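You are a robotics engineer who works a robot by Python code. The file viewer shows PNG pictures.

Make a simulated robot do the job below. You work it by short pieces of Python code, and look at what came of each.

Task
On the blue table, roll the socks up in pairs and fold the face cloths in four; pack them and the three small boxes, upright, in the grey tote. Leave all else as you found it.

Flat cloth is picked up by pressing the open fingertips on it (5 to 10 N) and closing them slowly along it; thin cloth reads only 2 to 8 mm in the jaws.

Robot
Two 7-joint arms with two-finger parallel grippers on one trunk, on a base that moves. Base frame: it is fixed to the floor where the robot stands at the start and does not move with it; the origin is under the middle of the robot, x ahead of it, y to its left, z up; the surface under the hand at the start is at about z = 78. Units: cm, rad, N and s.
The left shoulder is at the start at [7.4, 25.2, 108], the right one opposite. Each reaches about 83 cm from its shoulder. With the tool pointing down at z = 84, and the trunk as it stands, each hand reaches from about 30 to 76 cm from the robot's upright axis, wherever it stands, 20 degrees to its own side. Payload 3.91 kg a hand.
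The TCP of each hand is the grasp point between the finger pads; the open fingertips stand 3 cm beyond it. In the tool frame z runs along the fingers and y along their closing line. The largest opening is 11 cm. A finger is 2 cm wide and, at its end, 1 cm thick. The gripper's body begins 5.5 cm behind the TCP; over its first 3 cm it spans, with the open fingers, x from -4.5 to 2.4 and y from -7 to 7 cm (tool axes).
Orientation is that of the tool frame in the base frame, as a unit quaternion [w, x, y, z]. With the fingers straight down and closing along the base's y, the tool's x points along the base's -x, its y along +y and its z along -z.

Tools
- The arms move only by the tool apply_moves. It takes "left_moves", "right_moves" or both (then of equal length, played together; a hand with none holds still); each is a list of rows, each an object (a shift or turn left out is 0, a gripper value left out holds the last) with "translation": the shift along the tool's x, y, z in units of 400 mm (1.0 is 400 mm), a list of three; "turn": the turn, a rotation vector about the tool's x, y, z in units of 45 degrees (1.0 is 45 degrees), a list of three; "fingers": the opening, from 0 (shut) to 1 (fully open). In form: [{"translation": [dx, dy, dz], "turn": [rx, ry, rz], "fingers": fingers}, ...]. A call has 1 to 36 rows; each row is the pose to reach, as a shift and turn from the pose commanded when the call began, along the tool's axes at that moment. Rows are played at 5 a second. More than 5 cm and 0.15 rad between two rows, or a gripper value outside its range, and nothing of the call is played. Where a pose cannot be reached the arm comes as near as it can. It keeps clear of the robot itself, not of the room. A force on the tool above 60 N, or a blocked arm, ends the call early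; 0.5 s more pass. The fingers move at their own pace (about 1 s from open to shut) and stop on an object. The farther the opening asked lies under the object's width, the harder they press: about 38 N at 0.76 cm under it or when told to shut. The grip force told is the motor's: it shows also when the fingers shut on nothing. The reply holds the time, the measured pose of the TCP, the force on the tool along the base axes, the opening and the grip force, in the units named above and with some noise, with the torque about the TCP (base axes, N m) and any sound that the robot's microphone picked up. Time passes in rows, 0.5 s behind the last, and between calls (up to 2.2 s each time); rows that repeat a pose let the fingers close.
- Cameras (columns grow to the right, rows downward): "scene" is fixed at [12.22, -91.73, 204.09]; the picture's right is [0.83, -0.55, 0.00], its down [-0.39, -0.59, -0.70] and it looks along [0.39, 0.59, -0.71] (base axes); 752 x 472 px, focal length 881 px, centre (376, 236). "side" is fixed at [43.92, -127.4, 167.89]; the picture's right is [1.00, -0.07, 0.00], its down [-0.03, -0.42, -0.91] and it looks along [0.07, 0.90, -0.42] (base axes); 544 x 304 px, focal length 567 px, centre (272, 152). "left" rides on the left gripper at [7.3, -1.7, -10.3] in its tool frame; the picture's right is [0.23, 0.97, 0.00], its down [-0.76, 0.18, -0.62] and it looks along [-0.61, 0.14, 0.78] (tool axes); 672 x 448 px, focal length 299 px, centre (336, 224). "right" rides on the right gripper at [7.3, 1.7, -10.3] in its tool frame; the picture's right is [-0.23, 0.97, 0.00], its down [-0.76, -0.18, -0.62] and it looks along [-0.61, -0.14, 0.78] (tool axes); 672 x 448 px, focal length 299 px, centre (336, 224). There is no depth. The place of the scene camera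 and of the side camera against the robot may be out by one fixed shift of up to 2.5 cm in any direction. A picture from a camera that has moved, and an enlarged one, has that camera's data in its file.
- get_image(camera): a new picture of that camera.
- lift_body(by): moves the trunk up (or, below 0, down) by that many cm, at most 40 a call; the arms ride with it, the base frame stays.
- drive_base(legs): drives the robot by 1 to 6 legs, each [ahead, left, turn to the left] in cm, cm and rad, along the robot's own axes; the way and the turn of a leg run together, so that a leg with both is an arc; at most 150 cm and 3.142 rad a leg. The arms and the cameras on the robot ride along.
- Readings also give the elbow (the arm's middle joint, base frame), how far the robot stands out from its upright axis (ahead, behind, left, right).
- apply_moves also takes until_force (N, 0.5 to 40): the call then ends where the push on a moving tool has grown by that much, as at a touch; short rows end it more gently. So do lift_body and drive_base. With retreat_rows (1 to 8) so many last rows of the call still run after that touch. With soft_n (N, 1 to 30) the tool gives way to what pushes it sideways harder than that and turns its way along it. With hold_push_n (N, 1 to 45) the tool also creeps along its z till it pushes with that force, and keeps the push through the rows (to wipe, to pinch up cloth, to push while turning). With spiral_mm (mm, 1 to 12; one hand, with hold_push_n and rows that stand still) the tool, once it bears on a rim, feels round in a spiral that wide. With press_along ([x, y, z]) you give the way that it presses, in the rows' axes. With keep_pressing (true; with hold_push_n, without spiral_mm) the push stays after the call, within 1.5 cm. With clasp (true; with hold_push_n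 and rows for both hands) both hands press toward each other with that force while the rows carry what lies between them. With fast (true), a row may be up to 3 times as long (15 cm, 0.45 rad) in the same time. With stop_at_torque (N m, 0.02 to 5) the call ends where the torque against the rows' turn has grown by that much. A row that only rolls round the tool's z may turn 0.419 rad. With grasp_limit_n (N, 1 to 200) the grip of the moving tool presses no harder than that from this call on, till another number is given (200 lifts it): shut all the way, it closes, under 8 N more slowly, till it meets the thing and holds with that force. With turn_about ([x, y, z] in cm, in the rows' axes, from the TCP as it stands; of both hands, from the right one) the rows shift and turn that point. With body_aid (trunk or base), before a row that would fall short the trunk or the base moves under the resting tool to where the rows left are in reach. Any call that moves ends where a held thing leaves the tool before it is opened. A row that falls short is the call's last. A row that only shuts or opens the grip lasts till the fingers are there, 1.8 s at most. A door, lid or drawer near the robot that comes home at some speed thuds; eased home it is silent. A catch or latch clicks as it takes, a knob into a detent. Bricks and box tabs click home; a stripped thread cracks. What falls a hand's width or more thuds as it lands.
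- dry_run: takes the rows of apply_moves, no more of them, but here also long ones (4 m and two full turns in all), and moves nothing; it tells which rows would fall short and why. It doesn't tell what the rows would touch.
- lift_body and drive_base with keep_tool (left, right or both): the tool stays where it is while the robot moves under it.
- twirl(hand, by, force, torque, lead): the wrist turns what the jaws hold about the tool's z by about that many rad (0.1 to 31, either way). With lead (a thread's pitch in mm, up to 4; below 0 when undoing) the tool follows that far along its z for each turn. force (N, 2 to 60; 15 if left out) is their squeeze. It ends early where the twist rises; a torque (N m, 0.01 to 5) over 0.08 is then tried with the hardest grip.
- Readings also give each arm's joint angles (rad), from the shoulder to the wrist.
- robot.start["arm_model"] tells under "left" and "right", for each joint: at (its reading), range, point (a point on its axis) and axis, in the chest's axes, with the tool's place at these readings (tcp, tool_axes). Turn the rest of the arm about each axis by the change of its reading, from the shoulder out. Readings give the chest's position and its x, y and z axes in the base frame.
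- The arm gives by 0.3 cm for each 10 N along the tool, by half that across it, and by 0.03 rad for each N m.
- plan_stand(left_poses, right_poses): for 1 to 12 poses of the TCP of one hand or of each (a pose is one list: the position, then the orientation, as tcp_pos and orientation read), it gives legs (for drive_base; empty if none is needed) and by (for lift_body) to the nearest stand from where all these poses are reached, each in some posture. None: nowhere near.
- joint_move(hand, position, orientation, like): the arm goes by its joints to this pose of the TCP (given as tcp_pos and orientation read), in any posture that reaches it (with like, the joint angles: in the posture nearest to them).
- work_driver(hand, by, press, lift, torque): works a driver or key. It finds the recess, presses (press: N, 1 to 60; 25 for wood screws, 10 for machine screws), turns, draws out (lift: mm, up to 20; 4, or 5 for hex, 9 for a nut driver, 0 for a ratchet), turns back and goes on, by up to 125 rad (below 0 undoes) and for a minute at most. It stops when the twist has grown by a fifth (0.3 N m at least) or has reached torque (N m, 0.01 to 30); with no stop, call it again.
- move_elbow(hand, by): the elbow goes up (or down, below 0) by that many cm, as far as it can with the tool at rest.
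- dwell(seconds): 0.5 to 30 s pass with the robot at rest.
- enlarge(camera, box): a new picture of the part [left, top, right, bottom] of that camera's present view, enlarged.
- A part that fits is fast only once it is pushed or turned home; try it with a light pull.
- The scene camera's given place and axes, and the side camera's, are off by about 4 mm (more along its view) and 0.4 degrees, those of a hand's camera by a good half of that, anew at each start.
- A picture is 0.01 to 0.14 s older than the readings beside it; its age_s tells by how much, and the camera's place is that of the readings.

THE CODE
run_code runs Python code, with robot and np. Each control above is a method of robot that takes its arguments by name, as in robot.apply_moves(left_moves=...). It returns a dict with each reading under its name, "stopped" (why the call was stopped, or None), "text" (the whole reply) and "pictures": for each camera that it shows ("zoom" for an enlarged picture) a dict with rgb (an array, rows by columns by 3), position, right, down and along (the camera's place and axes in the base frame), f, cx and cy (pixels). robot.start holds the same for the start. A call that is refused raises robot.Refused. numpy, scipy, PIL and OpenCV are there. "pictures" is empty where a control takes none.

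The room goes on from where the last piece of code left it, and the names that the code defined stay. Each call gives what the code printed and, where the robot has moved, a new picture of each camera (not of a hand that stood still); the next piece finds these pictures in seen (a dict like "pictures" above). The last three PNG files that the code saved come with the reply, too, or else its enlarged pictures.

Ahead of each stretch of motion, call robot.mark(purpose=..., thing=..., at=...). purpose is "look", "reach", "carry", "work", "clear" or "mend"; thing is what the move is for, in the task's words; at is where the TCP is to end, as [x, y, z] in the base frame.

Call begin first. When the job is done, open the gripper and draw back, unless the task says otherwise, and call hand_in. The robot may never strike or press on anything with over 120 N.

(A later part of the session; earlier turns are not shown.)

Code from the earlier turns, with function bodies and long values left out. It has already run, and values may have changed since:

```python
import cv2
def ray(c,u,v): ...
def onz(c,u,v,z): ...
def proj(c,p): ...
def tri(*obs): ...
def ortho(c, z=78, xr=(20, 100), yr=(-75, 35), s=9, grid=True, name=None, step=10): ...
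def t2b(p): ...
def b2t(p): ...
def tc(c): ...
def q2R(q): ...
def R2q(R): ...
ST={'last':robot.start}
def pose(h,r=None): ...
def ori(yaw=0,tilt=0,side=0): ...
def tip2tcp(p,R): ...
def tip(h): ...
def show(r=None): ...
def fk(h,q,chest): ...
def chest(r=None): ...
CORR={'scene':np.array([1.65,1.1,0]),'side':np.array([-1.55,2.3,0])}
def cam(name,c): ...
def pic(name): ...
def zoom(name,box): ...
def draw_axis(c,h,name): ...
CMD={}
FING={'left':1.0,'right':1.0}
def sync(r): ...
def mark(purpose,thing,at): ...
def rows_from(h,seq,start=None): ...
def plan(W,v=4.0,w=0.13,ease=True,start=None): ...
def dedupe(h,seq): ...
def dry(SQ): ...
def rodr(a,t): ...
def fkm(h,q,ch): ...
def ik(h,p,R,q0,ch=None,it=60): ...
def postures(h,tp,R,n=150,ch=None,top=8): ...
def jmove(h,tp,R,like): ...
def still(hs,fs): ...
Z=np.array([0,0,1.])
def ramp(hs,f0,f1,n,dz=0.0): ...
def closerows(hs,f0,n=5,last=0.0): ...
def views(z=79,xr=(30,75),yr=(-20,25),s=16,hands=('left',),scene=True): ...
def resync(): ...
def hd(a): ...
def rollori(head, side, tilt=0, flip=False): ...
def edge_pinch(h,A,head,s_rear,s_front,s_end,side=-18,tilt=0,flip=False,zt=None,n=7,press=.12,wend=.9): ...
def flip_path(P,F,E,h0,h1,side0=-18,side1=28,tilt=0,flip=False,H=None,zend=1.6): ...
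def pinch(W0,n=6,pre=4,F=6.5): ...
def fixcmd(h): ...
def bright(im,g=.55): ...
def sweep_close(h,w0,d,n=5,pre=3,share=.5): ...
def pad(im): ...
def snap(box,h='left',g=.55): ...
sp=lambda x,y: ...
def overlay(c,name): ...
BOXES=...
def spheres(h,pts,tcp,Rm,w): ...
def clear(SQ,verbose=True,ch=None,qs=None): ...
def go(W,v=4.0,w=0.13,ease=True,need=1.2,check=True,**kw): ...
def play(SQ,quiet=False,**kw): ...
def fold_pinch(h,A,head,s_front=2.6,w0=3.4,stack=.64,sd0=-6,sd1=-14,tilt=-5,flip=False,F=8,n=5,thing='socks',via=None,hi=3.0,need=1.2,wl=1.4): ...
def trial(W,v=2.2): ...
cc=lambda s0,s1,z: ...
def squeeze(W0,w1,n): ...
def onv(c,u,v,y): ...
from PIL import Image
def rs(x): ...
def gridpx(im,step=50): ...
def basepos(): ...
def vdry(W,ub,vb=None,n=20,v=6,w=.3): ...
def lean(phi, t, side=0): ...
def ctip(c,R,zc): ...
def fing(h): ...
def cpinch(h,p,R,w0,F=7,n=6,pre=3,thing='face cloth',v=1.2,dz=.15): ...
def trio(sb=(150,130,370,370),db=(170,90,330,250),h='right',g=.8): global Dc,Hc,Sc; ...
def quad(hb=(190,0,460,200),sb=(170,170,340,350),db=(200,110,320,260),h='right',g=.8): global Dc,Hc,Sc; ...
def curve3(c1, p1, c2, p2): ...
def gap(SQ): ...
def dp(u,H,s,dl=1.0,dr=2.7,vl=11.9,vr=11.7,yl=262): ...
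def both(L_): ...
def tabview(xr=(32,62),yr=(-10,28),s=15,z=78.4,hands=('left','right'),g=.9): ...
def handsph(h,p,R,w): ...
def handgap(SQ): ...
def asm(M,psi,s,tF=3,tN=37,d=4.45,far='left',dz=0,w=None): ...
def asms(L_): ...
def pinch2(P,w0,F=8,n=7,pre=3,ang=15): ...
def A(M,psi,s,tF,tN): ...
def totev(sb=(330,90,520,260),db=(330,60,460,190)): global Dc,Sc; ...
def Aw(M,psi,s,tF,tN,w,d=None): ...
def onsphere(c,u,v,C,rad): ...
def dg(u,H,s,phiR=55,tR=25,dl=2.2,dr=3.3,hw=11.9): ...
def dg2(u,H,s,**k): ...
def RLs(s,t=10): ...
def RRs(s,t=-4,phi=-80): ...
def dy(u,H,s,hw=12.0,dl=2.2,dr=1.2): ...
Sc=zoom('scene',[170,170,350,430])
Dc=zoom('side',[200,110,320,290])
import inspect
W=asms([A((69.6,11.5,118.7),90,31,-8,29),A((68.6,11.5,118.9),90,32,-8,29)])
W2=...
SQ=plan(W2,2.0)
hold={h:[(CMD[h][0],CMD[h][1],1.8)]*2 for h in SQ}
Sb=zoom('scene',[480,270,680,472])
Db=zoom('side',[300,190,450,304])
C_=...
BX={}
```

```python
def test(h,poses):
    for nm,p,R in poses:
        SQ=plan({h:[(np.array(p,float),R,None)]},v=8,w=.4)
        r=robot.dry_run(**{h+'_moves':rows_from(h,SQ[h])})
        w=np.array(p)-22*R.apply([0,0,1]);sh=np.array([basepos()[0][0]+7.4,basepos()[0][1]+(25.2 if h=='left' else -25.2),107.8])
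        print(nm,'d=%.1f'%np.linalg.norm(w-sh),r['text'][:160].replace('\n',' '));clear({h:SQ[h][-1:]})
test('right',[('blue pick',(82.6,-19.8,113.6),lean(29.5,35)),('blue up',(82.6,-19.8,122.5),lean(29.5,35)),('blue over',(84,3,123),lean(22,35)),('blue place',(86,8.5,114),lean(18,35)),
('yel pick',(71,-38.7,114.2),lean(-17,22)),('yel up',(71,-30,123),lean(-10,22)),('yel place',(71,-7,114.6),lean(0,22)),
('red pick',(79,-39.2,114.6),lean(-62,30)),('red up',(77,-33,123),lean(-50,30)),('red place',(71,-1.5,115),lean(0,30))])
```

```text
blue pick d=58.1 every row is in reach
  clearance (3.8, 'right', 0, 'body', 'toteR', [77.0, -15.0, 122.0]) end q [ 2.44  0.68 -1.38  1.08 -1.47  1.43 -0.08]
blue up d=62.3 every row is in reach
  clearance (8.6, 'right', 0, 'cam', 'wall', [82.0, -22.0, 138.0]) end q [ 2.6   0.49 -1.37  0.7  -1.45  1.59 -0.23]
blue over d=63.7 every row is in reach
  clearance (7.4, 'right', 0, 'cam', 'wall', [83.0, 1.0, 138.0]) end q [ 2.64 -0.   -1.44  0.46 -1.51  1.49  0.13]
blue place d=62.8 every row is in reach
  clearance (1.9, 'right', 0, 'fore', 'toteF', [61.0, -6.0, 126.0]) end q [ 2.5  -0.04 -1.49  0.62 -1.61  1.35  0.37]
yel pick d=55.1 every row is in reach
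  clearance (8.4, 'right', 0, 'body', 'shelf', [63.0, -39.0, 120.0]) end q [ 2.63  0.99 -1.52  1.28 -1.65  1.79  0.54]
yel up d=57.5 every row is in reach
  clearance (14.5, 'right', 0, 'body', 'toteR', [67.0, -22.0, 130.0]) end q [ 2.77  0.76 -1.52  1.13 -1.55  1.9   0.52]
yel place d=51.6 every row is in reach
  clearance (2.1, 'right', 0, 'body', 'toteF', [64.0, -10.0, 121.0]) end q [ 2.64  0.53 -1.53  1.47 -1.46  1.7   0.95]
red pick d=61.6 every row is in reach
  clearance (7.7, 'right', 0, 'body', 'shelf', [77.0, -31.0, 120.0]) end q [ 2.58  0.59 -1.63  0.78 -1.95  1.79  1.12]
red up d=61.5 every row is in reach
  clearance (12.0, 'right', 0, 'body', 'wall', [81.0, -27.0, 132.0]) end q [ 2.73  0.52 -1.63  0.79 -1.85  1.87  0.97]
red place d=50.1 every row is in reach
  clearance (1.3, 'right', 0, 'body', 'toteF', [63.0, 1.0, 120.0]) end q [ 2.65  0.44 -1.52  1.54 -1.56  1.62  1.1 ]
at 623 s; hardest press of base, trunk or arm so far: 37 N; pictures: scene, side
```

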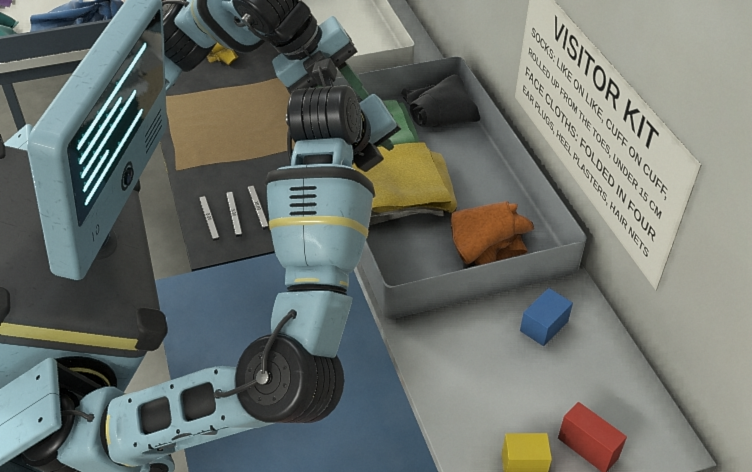

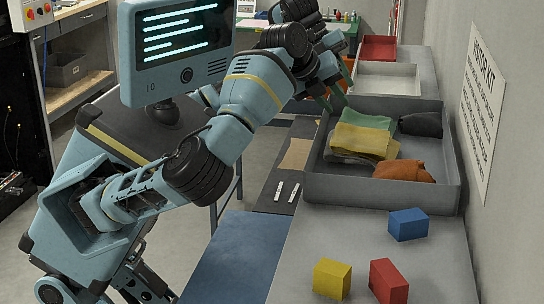

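```python
RB=lean(29.5,34);gB=np.array([82.6,-19.8,113.6]);dB=RB.apply([0,0,1])
RL=CMD['left'][1]
W={'left':[((63,26,129),RL,4),((55,36,130),RL,6)],'right':[((72,-10,127),lean(55,35),5),(gB-dB*8,RB,6.4)]}
SQ=plan(W);print(handgap(SQ));clear(SQ)
mark('reach','blue box (hair nets)',tip2tcp(gB,RB))
r=go(W)
```

```text
[ 7.4 10.8 14.6 18.9 23.7 27.5 31.8 36.5 42.  47.6 52.6 54.5]
  clearance (11.7, 'left', 0, 'body', 'toteF', [57.0, 21.0, 129.0]) end q [ 2.84  0.85 -1.12  1.69 -1.28  2.01  2.54]
  clearance (9.5, 'right', 11, 'body', 'toteR', [69.0, -19.0, 126.0]) end q [ 2.58  0.7  -1.39  1.05 -1.42  1.58 -0.1 ]
t 626.5 stopped None
left tip [ 54.9   35.98 130.05] w 5.92 gf 0.1 F [-1.1  0.1  0. ] elb [ 37.  58. 125.] q [ 2.83  0.85 -1.11  1.69 -1.28  2.02  2.54]
right tip [ 78.57 -21.88 120.23] w 6.33 gf 0.1 F [0.1 0.4 0.3] elb [ 44. -35. 121.] q [ 2.58  0.71 -1.38  1.05 -1.42  1.58 -0.09]
at 627 s; hardest press of base, trunk or arm so far: 37 N; pictures: scene, right, left, side
```

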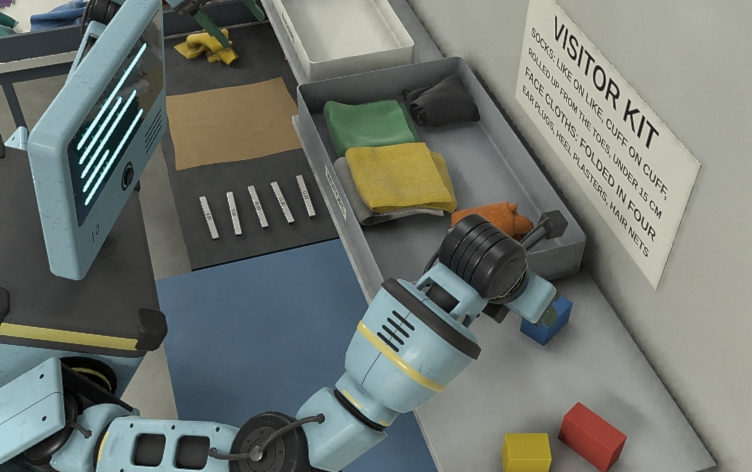

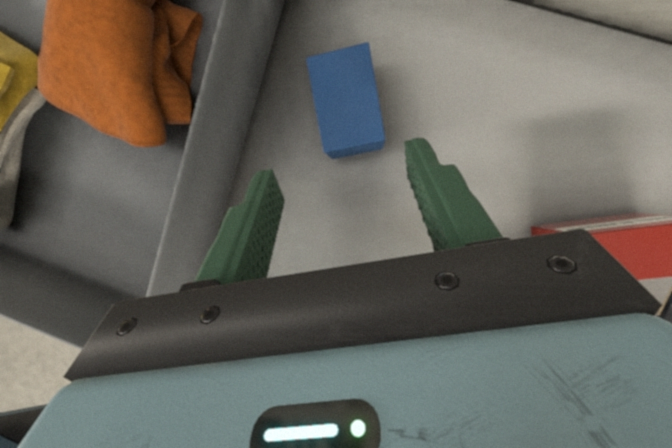

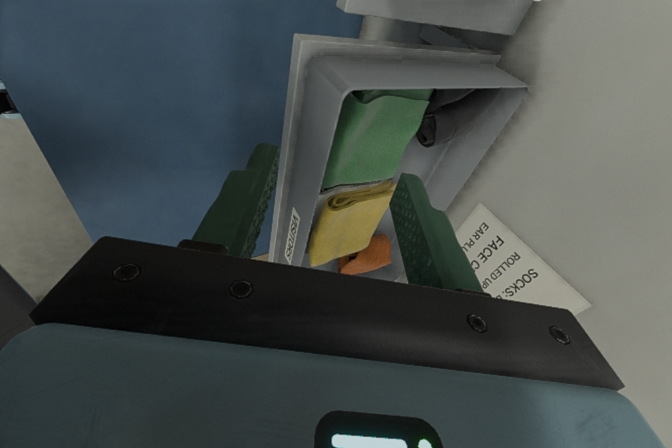

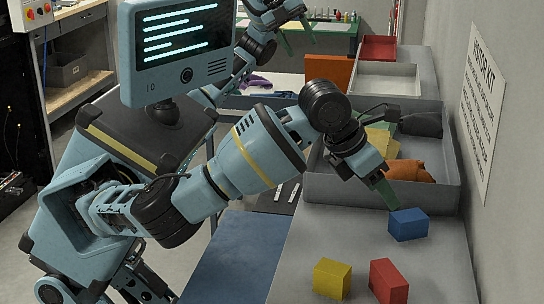

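```python
Rz=zoom('right',[270,25,420,175]);Image.fromarray(gridpx(Rz['rgb'])).save('a.png')
def topquad(c,col,z):
    im=c['rgb'].astype(float)
    return None
Rc=pic('right')
px=[(325,152),(307,57),(369,42),(385,142)]
for z in (115.6,116.0,116.3):
    P=np.array([onz(Rc,*p,z) for p in px]);e1=(P[1]-P[0]+P[2]-P[3])/2;e2=(P[3]-P[0]+P[2]-P[1])/2
    print(z,P.mean(0).round(2),np.linalg.norm(e1).round(2),np.degrees(np.arctan2(e1[1],e1[0])).round(1),np.linalg.norm(e2).round(2),np.degrees(np.arctan2(e2[1],e2[0])).round(1))
```

```text
115.6 [ 83.48 -20.13 115.6 ] 6.17 29.0 3.96 -62.5
116.0 [ 83.38 -20.21 116.  ] 6.04 29.0 3.88 -62.5
116.3 [ 83.3  -20.26 116.3 ] 5.95 29.0 3.82 -62.5
at 627 s; hardest press of base, trunk or arm so far: 37 N; pictures: a.png
```

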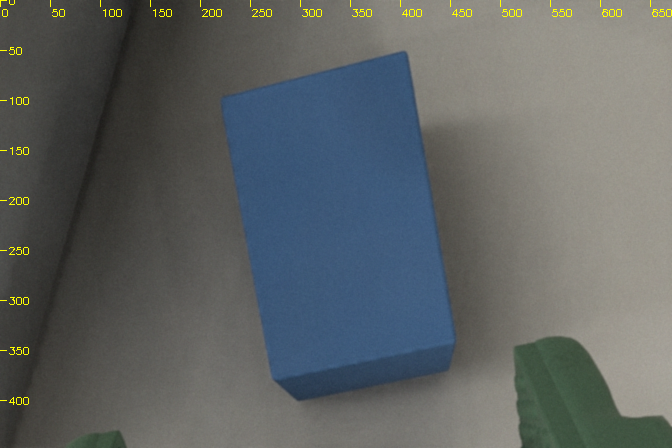

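```python
px=[(273,378),(221,97),(406,51),(455,341)]
for z in (115.6,116.0,116.4,116.8):
    P=np.array([onz(Rz,*p,z) for p in px]);e1=(P[1]-P[0]+P[2]-P[3])/2;e2=(P[3]-P[0]+P[2]-P[1])/2
    print(z,P.mean(0).round(2),np.linalg.norm(e1).round(2),np.degrees(np.arctan2(e1[1],e1[0])).round(1),np.linalg.norm(e2).round(2),np.degrees(np.arctan2(e2[1],e2[0])).round(1))
    for k,b in((0,(298,401)),(3,(449,371))):
        o,d=ray(Rz,*b);t=np.dot(P[k,:2]-o[:2],d[:2])/np.dot(d[:2],d[:2]);print('    bottom z',(o+d*t).round(2))
print(Rz['position'],CORR)
```

```text
115.6 [ 83.51 -20.08 115.6 ] 6.05 29.1 4.0 -61.3
    bottom z [ 79.89 -19.79 111.6 ]
    bottom z [ 81.83 -23.29 111.47]
116.0 [ 83.4  -20.16 116.  ] 5.93 29.1 3.92 -61.3
    bottom z [ 79.86 -19.88 112.08]
    bottom z [ 81.75 -23.3  111.96]
116.4 [ 83.3  -20.23 116.4 ] 5.8 29.1 3.84 -61.3
    bottom z [ 79.82 -19.96 112.56]
    bottom z [ 81.68 -23.31 112.44]
116.8 [ 83.19 -20.31 116.8 ] 5.68 29.1 3.76 -61.3
    bottom z [ 79.79 -20.04 113.04]
    bottom z [ 81.61 -23.32 112.92]
[ 78.2117792  -23.89736795 135.28      ] {'scene': array([1.65, 1.1 , 0.  ]), 'side': array([-1.55,  2.3 ,  0.  ])}
at 627 s; hardest press of base, trunk or arm so far: 37 N; pictures: none, as the robot has not moved
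```

```python
RB=lean(29,34);gB=np.array([83.9,-19.87,113.75]);dB=RB.apply([0,0,1])
mark('reach','blue box (hair nets)',tip2tcp(gB,RB))
r=go({'right':[(gB-dB*4+Z*.3,RB,6.2),(gB,RB,5.6)]},v=2.2,need=1.0,quiet=True)
def shut(h,lim=6):
    p,R=CMD[h];return play({h:[(p,R,0.0)]*2},grasp_limit_n=lim)
r=shut('right')
```

```text
t 630.6 stopped None
right tip [ 83.76 -19.89 113.8 ] w 3.92 gf 6.8 F [-0.   0.5  0.4] elb [ 46. -33. 118.] q [ 2.46  0.63 -1.4   0.97 -1.46  1.45 -0.12]
at 631 s; hardest press of base, trunk or arm so far: 37 N; pictures: scene, right, side
```

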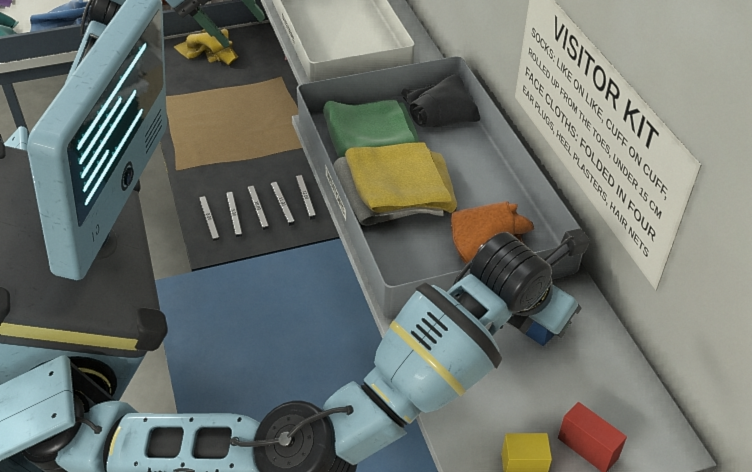

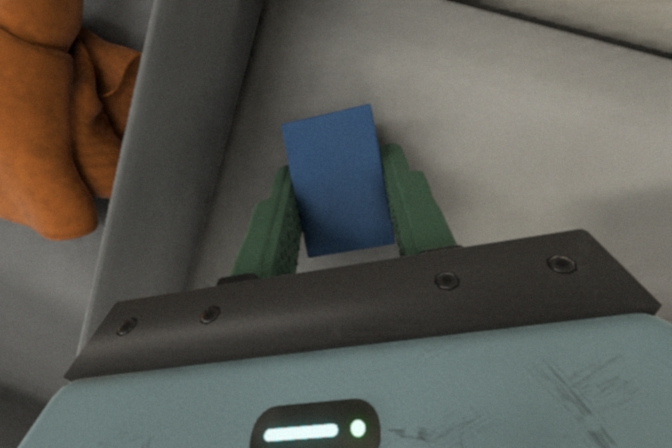

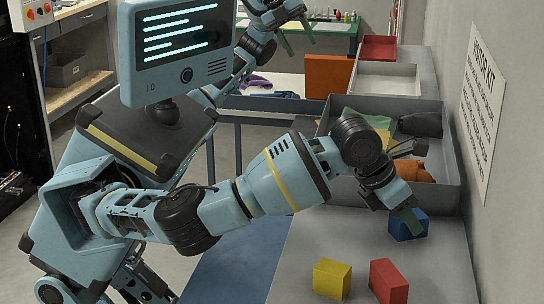

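```python
RP=lean(16,34);pB=np.array([86.4,8.6,114.1])
W={'right':[((83.2,-20.0,118.5),RB,None),((81.8,-17,122.8),lean(28,34),None),((81.8,-1,123.2),lean(23,34),None),((84.6,7.2,121.8),lean(18,34),None),(pB+[-.4,0,4.3],RP,None)]}
mark('carry','blue box (hair nets)',tip2tcp(pB,RP))
r=go(W,v=3.5,need=1.5)
totev()
```

```text
no ik right 10
  no ik right 11
  no ik right 12
right hand would fall short: row 11, 12, 13 (row 11: the arm is stretched; short by 1.0 cm and 0.017 rad; the last pose is in reach with the trunk moved by 5.0 cm; with body_aid the robot looks for a place from which the rows are in reach)
Traceback (most recent call last):
  File "code228", line 4, in <module>
    r=go(W,v=3.5,need=1.5)
  File "code46", line 36, in go
    if 'every row' not in r['text']: print(r['text']);raise RuntimeError('short')
                                                      ^^^^^^^^^^^^^^^^^^^^^^^^^^^
RuntimeError: short
at 631 s; hardest press of base, trunk or arm so far: 37 N; pictures: scene, side
```

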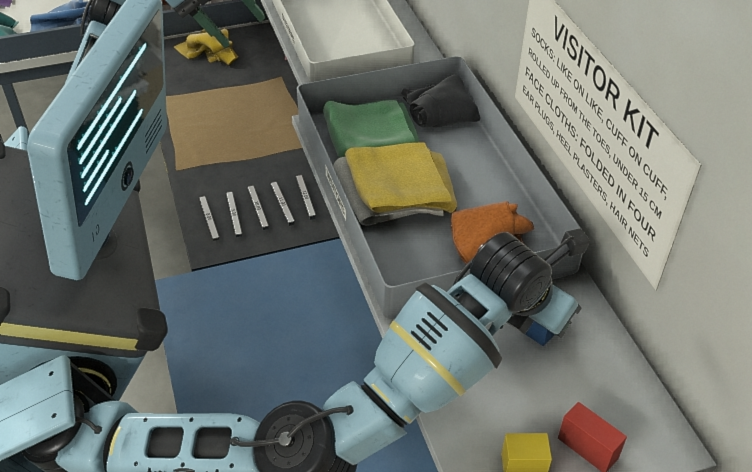

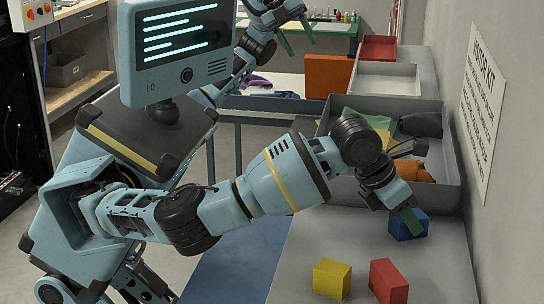

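```python
RP=lean(20,34);pB=np.array([86.2,8.2,114.1])
W={'right':[((83.2,-20.0,118.5),lean(29,35),None),((81.8,-17,122.8),lean(28,37),None),((81.8,-1,123.0),lean(25,39),None),((84.6,6.9,121.4),lean(22,40),None),(pB+[-.3,0,3.6],lean(20,37),None)]}
sh=np.array([basepos()[0][0]+7.4,basepos()[0][1]-25.2,107.8])
print([round(float(np.linalg.norm(np.array(p)-22*R.apply([0,0,1])-sh)),1) for p,R,_ in W['right']+[(pB,RP,0)]])
mark('carry','blue box (hair nets)',tip2tcp(pB,RP))
r=go(W,v=3.5,need=1.5)
totev()
```

```text
[60.7, 60.5, 59.8, 62.5, 63.3, 63.2]
t 633.7 stopped None
right tip [ 85.72   8.14 117.69] w 3.92 gf 7.6 F [ 0.2  0.2 -0.1] elb [ 49. -11. 122.] q [ 2.56 -0.04 -1.48  0.56 -1.57  1.36  0.3 ]
at 634 s; hardest press of base, trunk or arm so far: 37 N; pictures: scene, right, side, b.png, c.png
```

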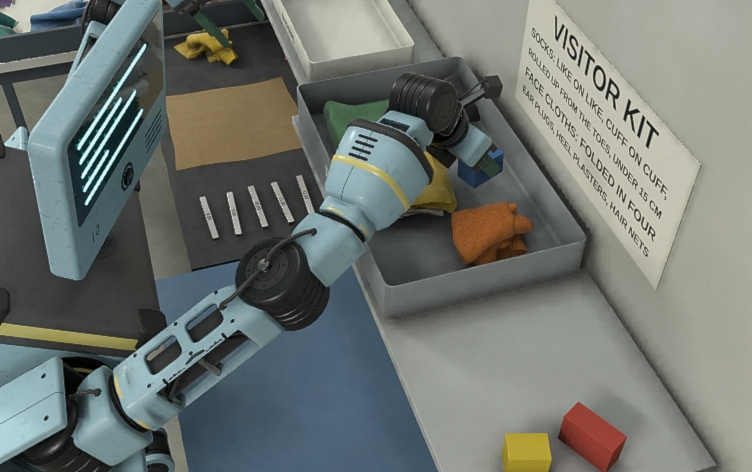

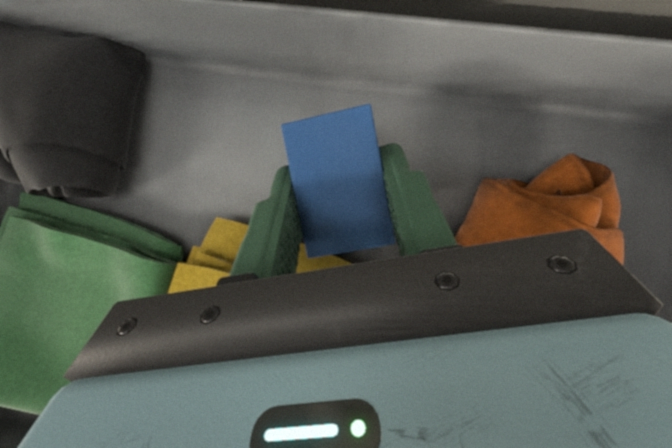

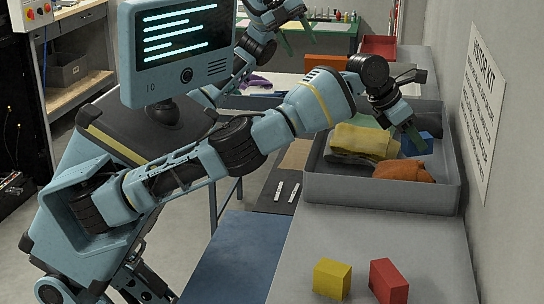

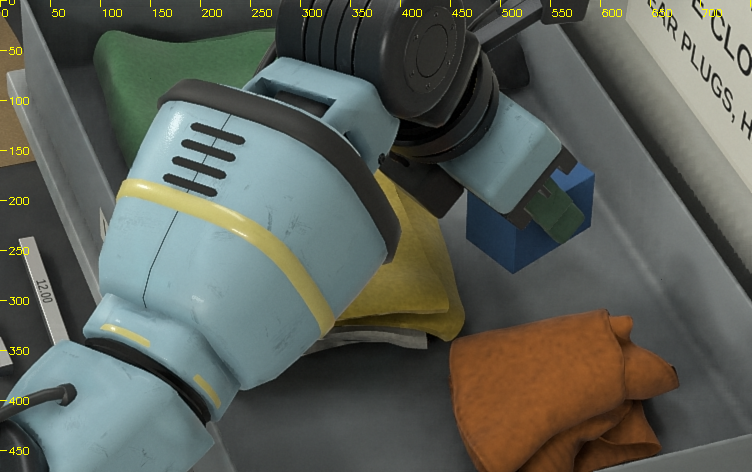

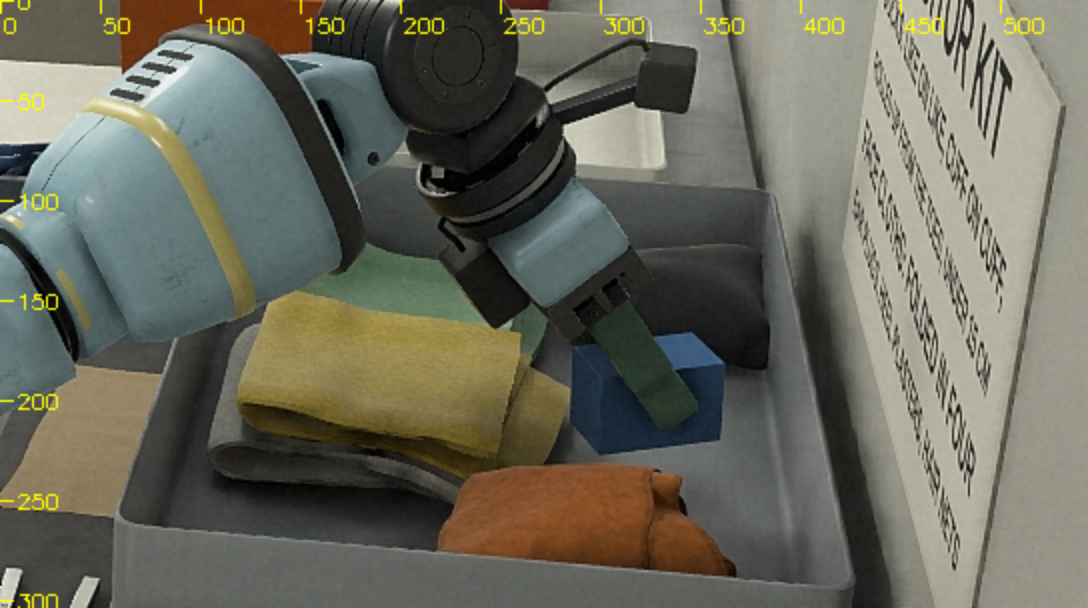

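```python
Rc=pic('right')
print('cloth',onz(Rc,218,217,114.3).round(1),onz(Rc,348,263,113.5).round(1),'wall',[onz(Rc,*p,112.5).round(1) for p in[(150,58),(400,86),(640,112)]])
print('box top',[onz(Rc,*p,119.95).round(1) for p in[(307,257),(283,124),(371,104),(395,244)]])
print('box by fixed',tri((Sc,513,272),(Dc,301,227)),'bracket',tri((Sc,441,219),(Dc,248,164)),'cloth top R',tri((Sc,448,313),(Dc,249,226)),'cloth top L',tri((Sc,376,146),(Dc,260,167)))
```

```text
cloth [ 82.2  16.1 114.3] [ 80.7   7.3 113.5] wall [array([ 92.6,  24.1, 112.5]), array([ 92.6,   5.9, 112.5]), array([ 92.6,  -8.2, 112.5])]
box top [array([ 81.8,   8.6, 120. ]), array([ 87.3,  10.6, 120. ]), array([ 88.6,   7. , 120. ]), array([ 83.,   5., 120.])]
box by fixed (array([ 81.92,   4.94, 115.65]), array([0.09, 0.09])) bracket (array([ 76.67,   3.17, 122.21]), array([0.13, 0.13])) cloth top R (array([ 77.15,   2.22, 116.5 ]), array([0., 0.])) cloth top L (array([ 77.99,  15.94, 116.75]), array([0.12, 0.12]))
at 634 s; hardest press of base, trunk or arm so far: 37 N; pictures: none, as the robot has not moved
```

```python
pB=np.array([86.4,8.2,114.1])
mark('carry','blue box (hair nets)',tip2tcp(pB,RP))
r=go({'right':[(pB+Z*.8,RP,None)]},v=1.8,need=1.0,quiet=True)
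r=go({'right':[(pB-Z*.5,RP,None)]},v=.25,need=1.0,until_force=3,ease=False)
totev()
```

```text
["stopped in row 4 (right hand): the force on the tool changed by as much as was asked; the commanded pose now lies on the row's line, as far along as the tool got"]
t 636.0 stopped stopped in row 4 (right hand): the force on the tool changed by as much as was asked; the commanded pose now lies on the row's line, as far along as the tool got
right tip [ 86.24   8.23 114.38] w 3.92 gf 7.2 F [0.  0.2 0.3] elb [ 50. -11. 121.] q [ 2.51 -0.07 -1.49  0.52 -1.57  1.36  0.27]
at 636 s; hardest press of base, trunk or arm so far: 37 N; pictures: scene, right, side, b.png, c.png
```

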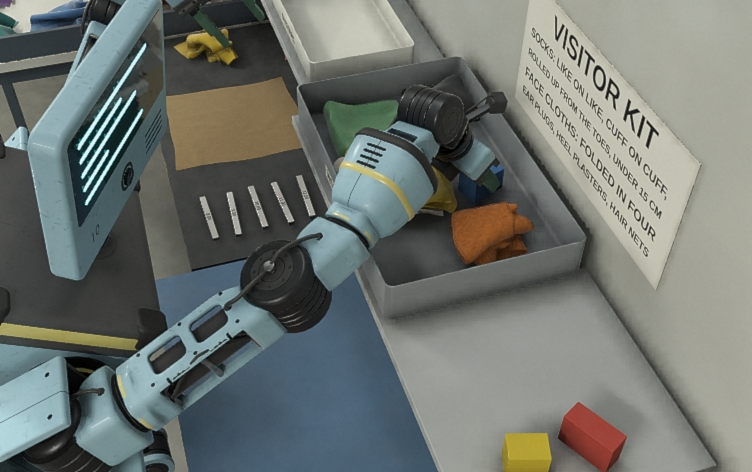

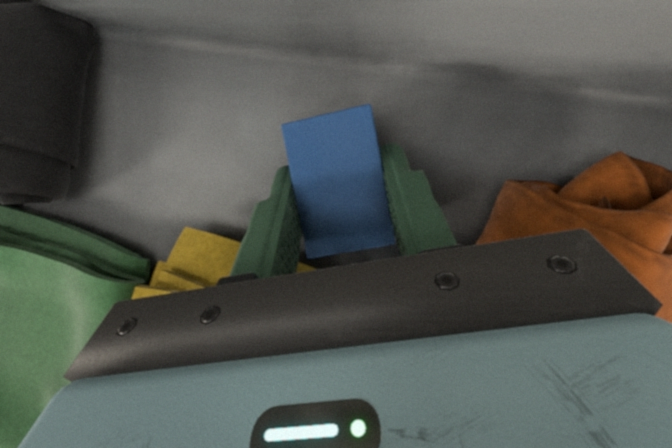

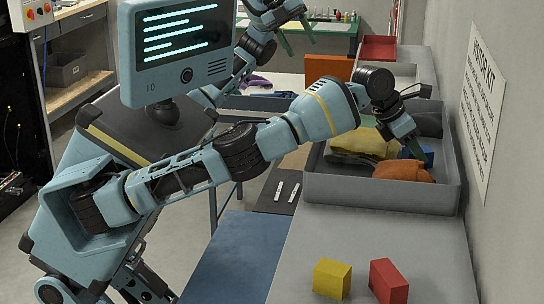

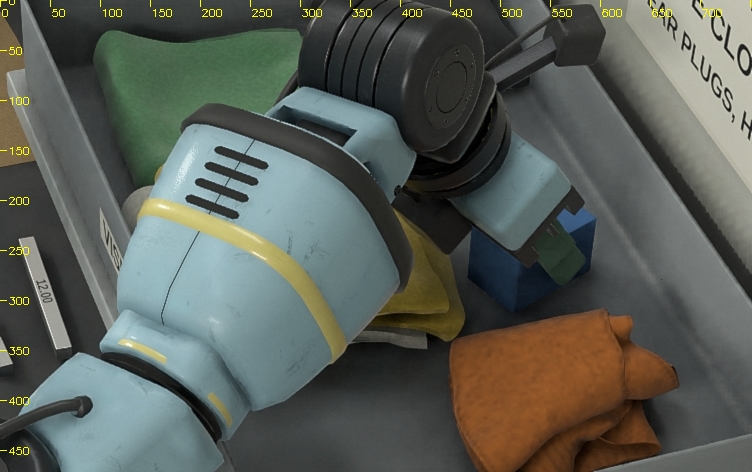

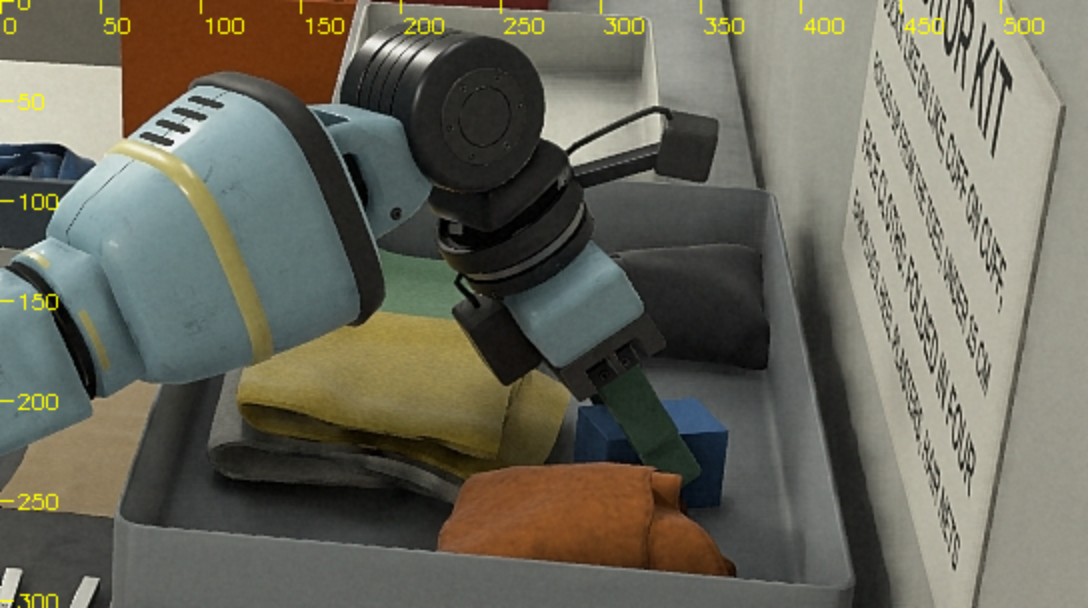

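```python
print(CMD['right'][0]+3*CMD['right'][1].apply([0,0,1]),tip('right'))
RY=lean(-17,22);gY=np.array([72.4,-38.7,114.3]);dY=RY.apply([0,0,1])
p0=CMD['right'][0]+3*CMD['right'][1].apply([0,0,1])
W={'right':[(p0-RP.apply([0,0,1])*5,RP,5.6),((79.5,1,123),lean(15,34),5.6),((71.5,-20,124),lean(-4,27),5.8),(gY-dY*8,RY,5.8)]}
SQ=plan(W,v=4);clear(SQ);dry(SQ)
```

```text
[ 86.22945379   8.23247941 114.37288728] [ 86.23927303   8.23313625 114.37929026]
  clearance (2.9, 'right', 0, 'fore', 'toteF', [61.0, -6.0, 127.0]) end q [ 2.8   0.88 -1.57  1.11 -1.61  1.9   0.48]
16 rows: every row is in reach
at 636 s; hardest press of base, trunk or arm so far: 37 N; pictures: scene, side
```

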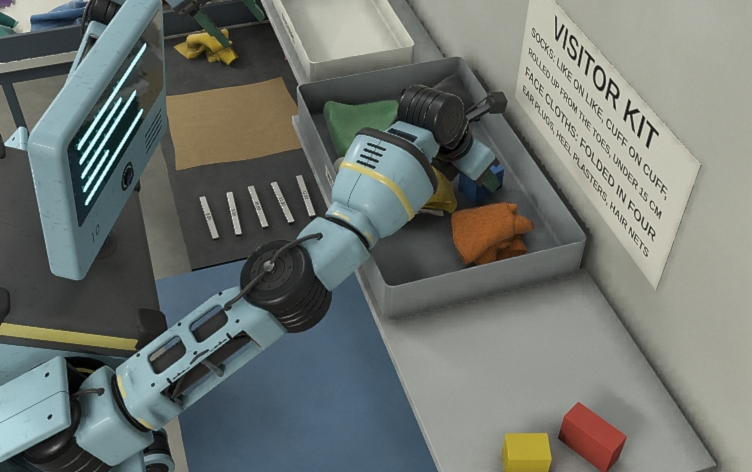

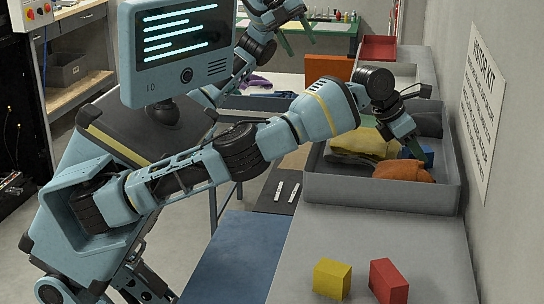

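```python
def release(h,w,thing,at):
    mark('clear',thing,at);p,R=CMD[h];return play({h:[(p,R,w)]},quiet=True)
up=p0-RP.apply([0,0,1])*5.5
release('right',5.6,'blue box (hair nets)',tip2tcp(up,RP))
W={'right':[(up,RP,5.6),((80,2.5,123),lean(15,34),5.6),((71.5,-20,124),lean(-4,27),5.8),(gY-dY*8,RY,5.8)]}
SQ=plan(W,v=4);assert clear(SQ)>1.5
mark('reach','yellow box',tip2tcp(gY,RY))
r=play(SQ)
totev()
```

```text
clearance (3.7, 'right', 0, 'fore', 'toteF', [60.0, -6.0, 128.0]) end q [ 2.8   0.88 -1.57  1.11 -1.61  1.9   0.48]
t 640.8 stopped None
right tip [ 69.6  -37.85 121.7 ] w 5.92 gf 0.1 F [0.2 0.5 0.3] elb [ 38. -40. 123.] q [ 2.77  0.88 -1.54  1.11 -1.62  1.91  0.48]
at 641 s; hardest press of base, trunk or arm so far: 37 N; pictures: scene, right, side, b.png, c.png
```

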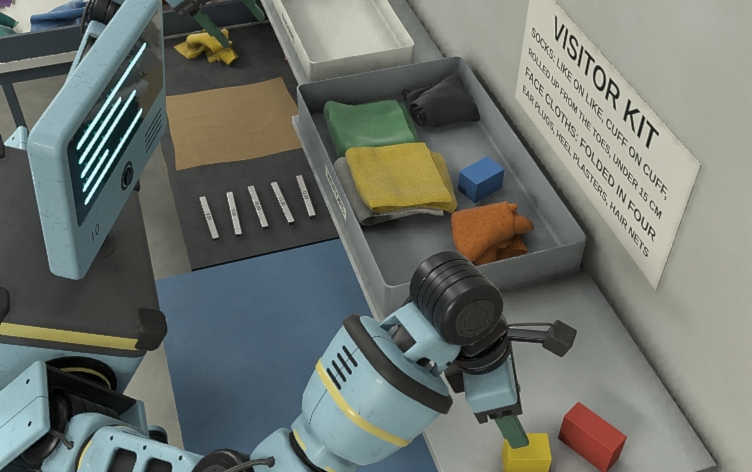

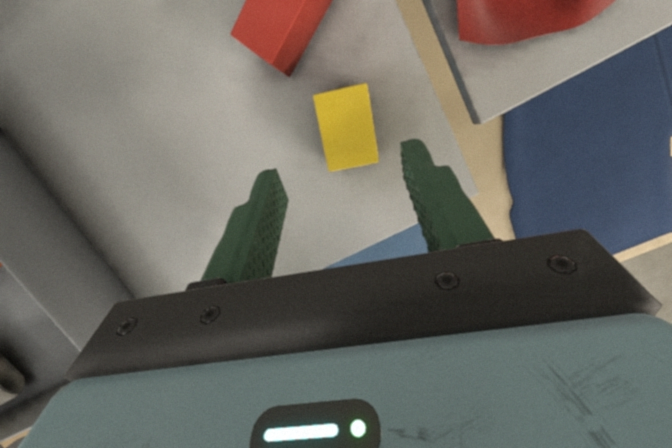

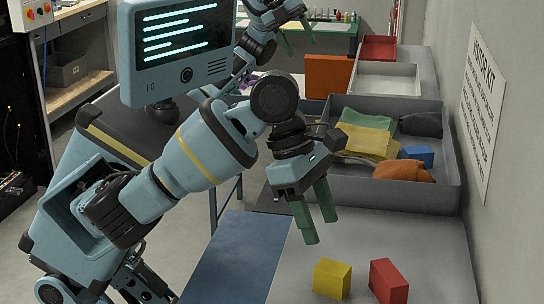

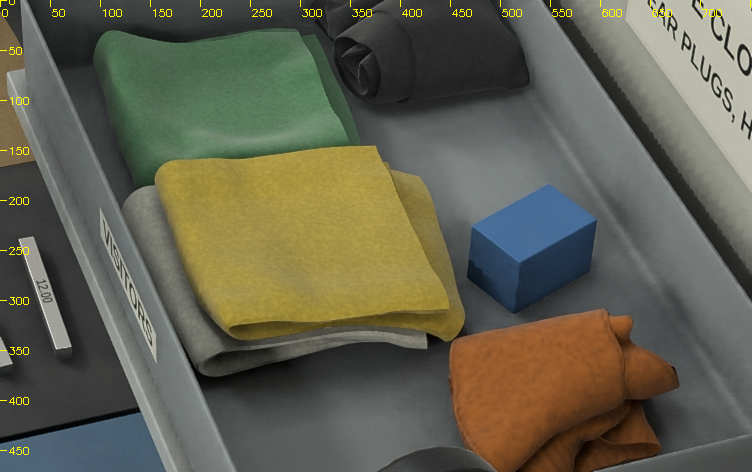

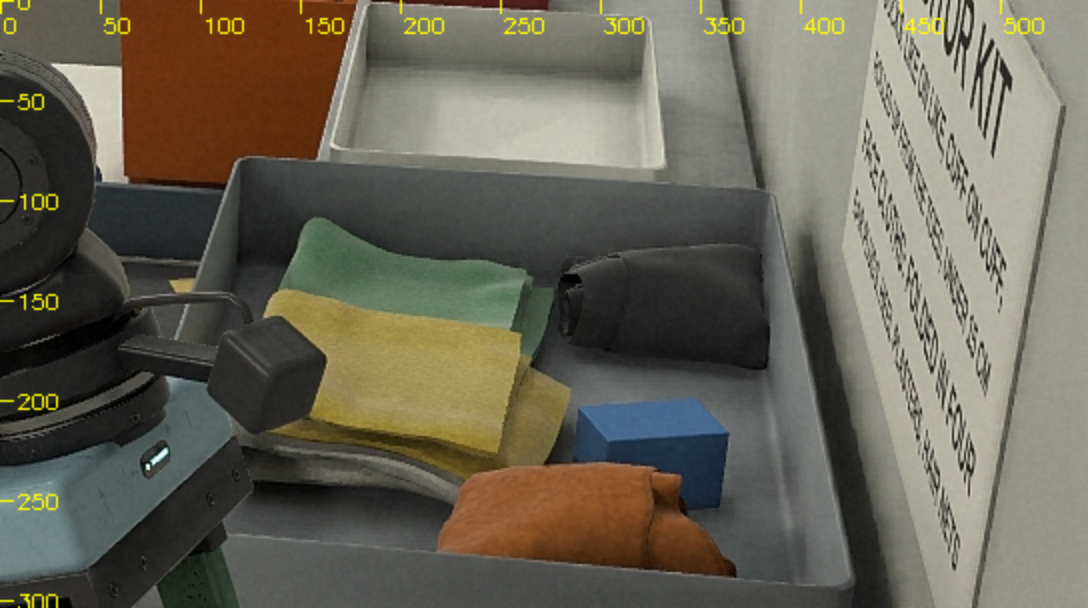

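```python
Rz=zoom('right',[275,60,425,190]);Image.fromarray(gridpx(Rz['rgb'])).save('a.png')
im=Rz['rgb'].astype(int);m=((im[...,0]-im[...,2]>90)&(im[...,1]-im[...,2]>70)).astype(np.uint8)
cnt=max(cv2.findContours(m,cv2.RETR_EXTERNAL,cv2.CHAIN_APPROX_NONE)[0],key=cv2.contourArea)[:,0]
for z in(116.2,116.6,117.0):
    P=np.array([onz(Rz,*p,z)[:2] for p in cnt],np.float32);print(z,cv2.minAreaRect(P))
Rc=pic('right');print('red near corners',onz(Rc,231,34,117.1).round(2),onz(Rc,273,64,117.1).round(2))
```

```text
116.2 ((71.45912170410156, -39.007568359375), (3.471755266189575, 4.957545757293701), 72.33415985107422)
116.6 ((71.44541931152344, -39.02421569824219), (3.404012680053711, 4.860812187194824), 72.33409881591797)
117.0 ((71.43169403076172, -39.04084014892578), (3.3362720012664795, 4.764079570770264), 72.33403015136719)
red near corners [ 79.49 -35.62 117.1 ] [ 76.88 -36.95 117.1 ]
at 641 s; hardest press of base, trunk or arm so far: 37 N; pictures: a.png
```

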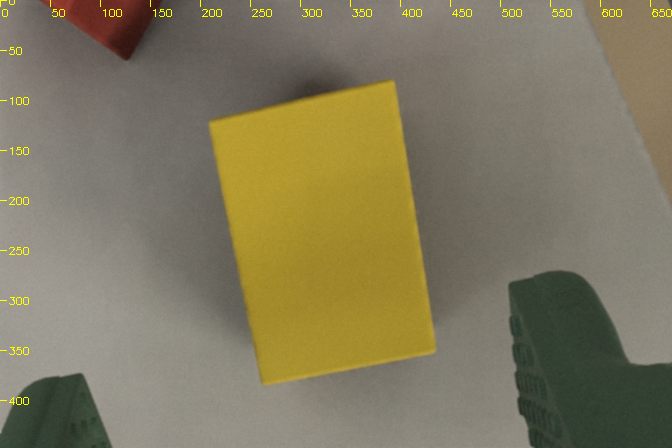

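```python
RY=lean(-17.7,22);gY=np.array([71.85,-39.14,114.15]);dY=RY.apply([0,0,1])
mark('reach','yellow box',tip2tcp(gY,RY))
r=go({'right':[(gY-dY*4,RY,5.6),(gY,RY,5.0)]},v=2.2,need=1.0,quiet=True)
r=shut('right')
```

```text
t 644.0 stopped None
right tip [ 71.96 -39.11 114.1 ] w 3.43 gf 7.5 F [0.1 0.3 0.2] elb [ 38. -41. 119.] q [ 2.66  0.97 -1.59  1.23 -1.63  1.75  0.53]
at 644 s; hardest press of base, trunk or arm so far: 37 N; pictures: scene, right, side
```

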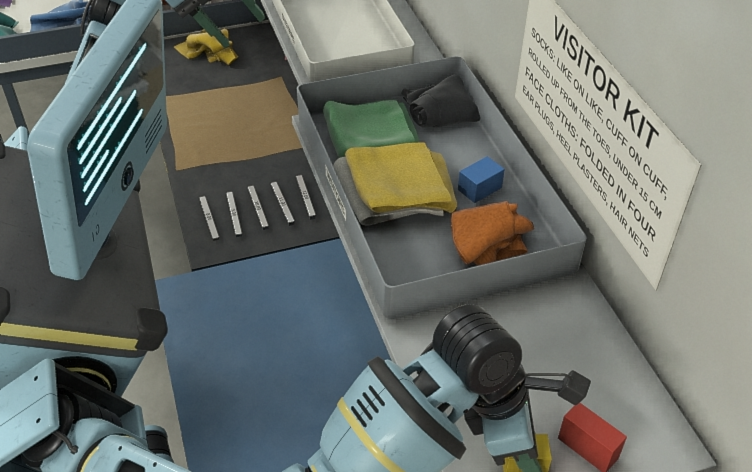

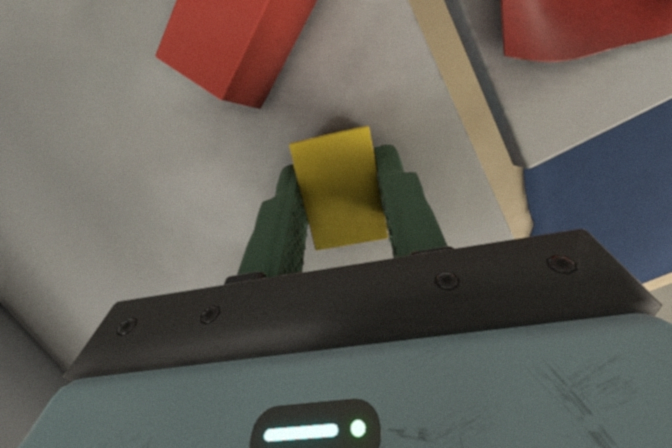

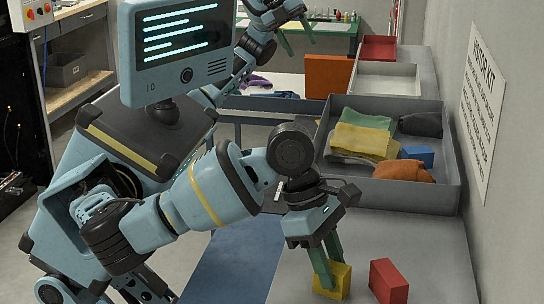

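```python
RP=lean(0,22);pY=np.array([71.6,-6.8,114.65])
W={'right':[((71.4,-38.6,118.5),RY,None),((71,-29,122.8),lean(-13,22),None),((71.3,-10.5,123.4),lean(-2,22),None),(pY+Z*6.3,RP,None)]}
mark('carry','yellow box',tip2tcp(pY,RP))
r=go(W,v=3.5,need=1.5)
Rc=pic('right');Image.fromarray(ortho(Rc,z=112.5,xr=(58,86),yr=(-18,10),s=20,step=2)).save('a.png')
```

```text
t 647.0 stopped None
right tip [ 71.65  -6.75 120.96] w 3.43 gf 7.5 F [-0.2  0.  -0.2] elb [ 46. -27. 126.] q [ 2.71  0.43 -1.48  1.23 -1.44  1.8   0.83]
at 647 s; hardest press of base, trunk or arm so far: 37 N; pictures: scene, right, side, a.png
```

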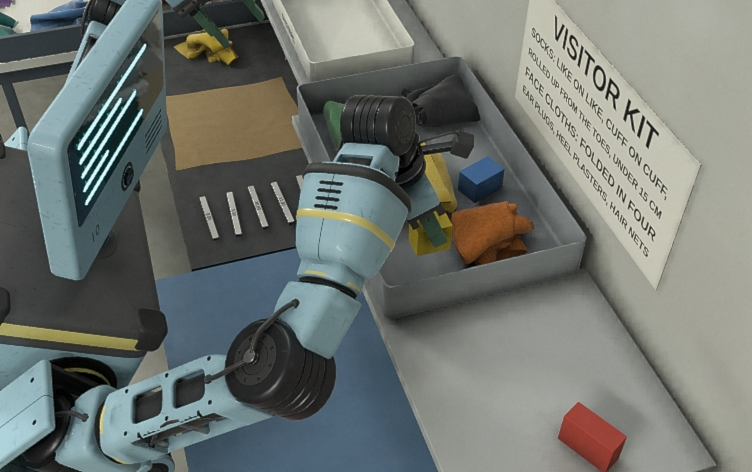

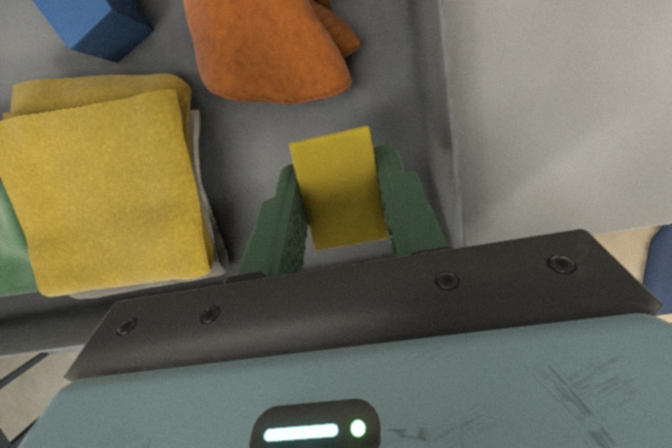

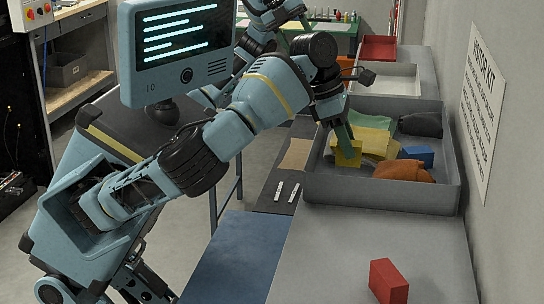

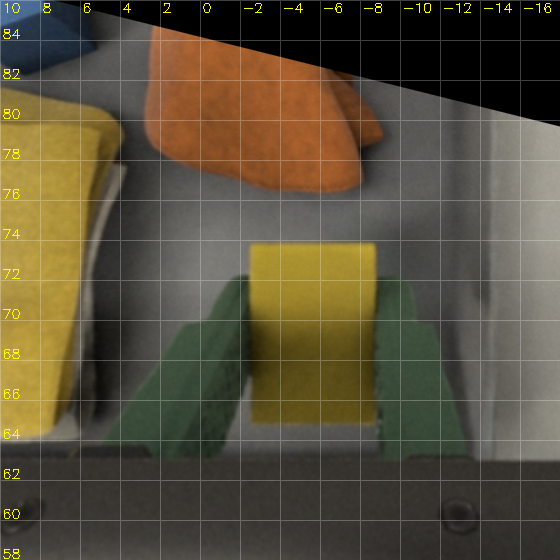

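```python
mark('carry','yellow box',tip2tcp(pY,RP))
r=go({'right':[(pY+Z*.5,RP,None)]},v=2.2,need=1.0,quiet=True)
r=go({'right':[(pY-Z*.7,RP,None)]},v=.25,need=1.0,until_force=3,ease=False)
```

```text
["stopped in row 4 (right hand): the force on the tool changed by as much as was asked; the commanded pose now lies on the row's line, as far along as the tool got"]
t 649.6 stopped stopped in row 4 (right hand): the force on the tool changed by as much as was asked; the commanded pose now lies on the row's line, as far along as the tool got
right tip [ 71.68  -6.81 114.61] w 3.43 gf 7.9 F [0.2 0.4 0.4] elb [ 46. -29. 123.] q [ 2.62  0.51 -1.5   1.44 -1.48  1.71  0.93]
at 650 s; hardest press of base, trunk or arm so far: 37 N; pictures: scene, right, side
```

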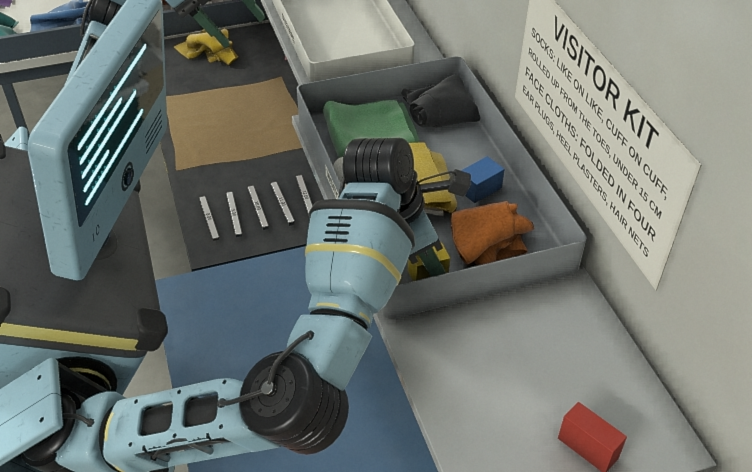

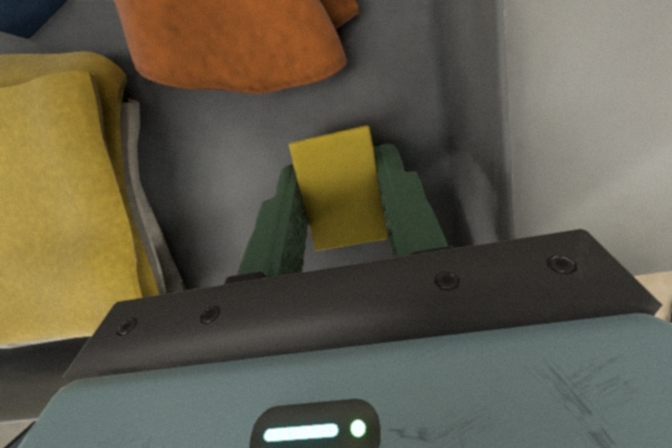

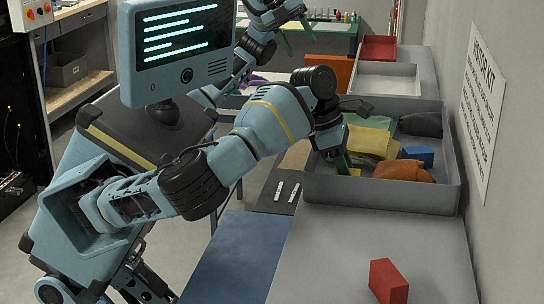

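```python
RR=lean(-62.5,31);gR=np.array([80.0,-39.8,114.7]);dR=RR.apply([0,0,1])
p0=CMD['right'][0]+3*CMD['right'][1].apply([0,0,1]);up=p0-RP.apply([0,0,1])*6.2
W={'right':[(up,RP,4.7),((70,-12.5,123.3),lean(-12,24),4.9),((75,-28,123),lean(-48,30),5.3),(gR-dR*6.5+[-.3,0,0],RR,5.4)]}
F0=FING['right'];FING['right']=4.7/11;SQ=plan(W,v=4);FING['right']=F0
c=clear(SQ);t=robot.dry_run(right_moves=rows_from('right',SQ['right']))['text'];print(t)
assert c>1.5 and 'every row' in t
release('right',4.7,'yellow box',tip2tcp(up,RP))
mark('reach','red box',tip2tcp(gR,RR))
r=play(SQ)
Rz=zoom('right',[260,20,440,190]);Image.fromarray(gridpx(Rz['rgb'])).save('a.png')
```

```text
clearance (4.0, 'right', 0, 'body', 'toteF', [63.0, -9.0, 123.0]) end q [ 2.7   0.47 -1.77  0.63 -1.84  1.81  1.07]
every row is in reach
t 653.0 stopped None
right tip [ 78.11 -36.77 120.22] w 5.42 gf 0.0 F [0.2 0.3 0.3] elb [ 46. -29. 125.] q [ 2.69  0.48 -1.73  0.64 -1.88  1.83  1.07]
at 653 s; hardest press of base, trunk or arm so far: 37 N; pictures: scene, right, side, a.png
```

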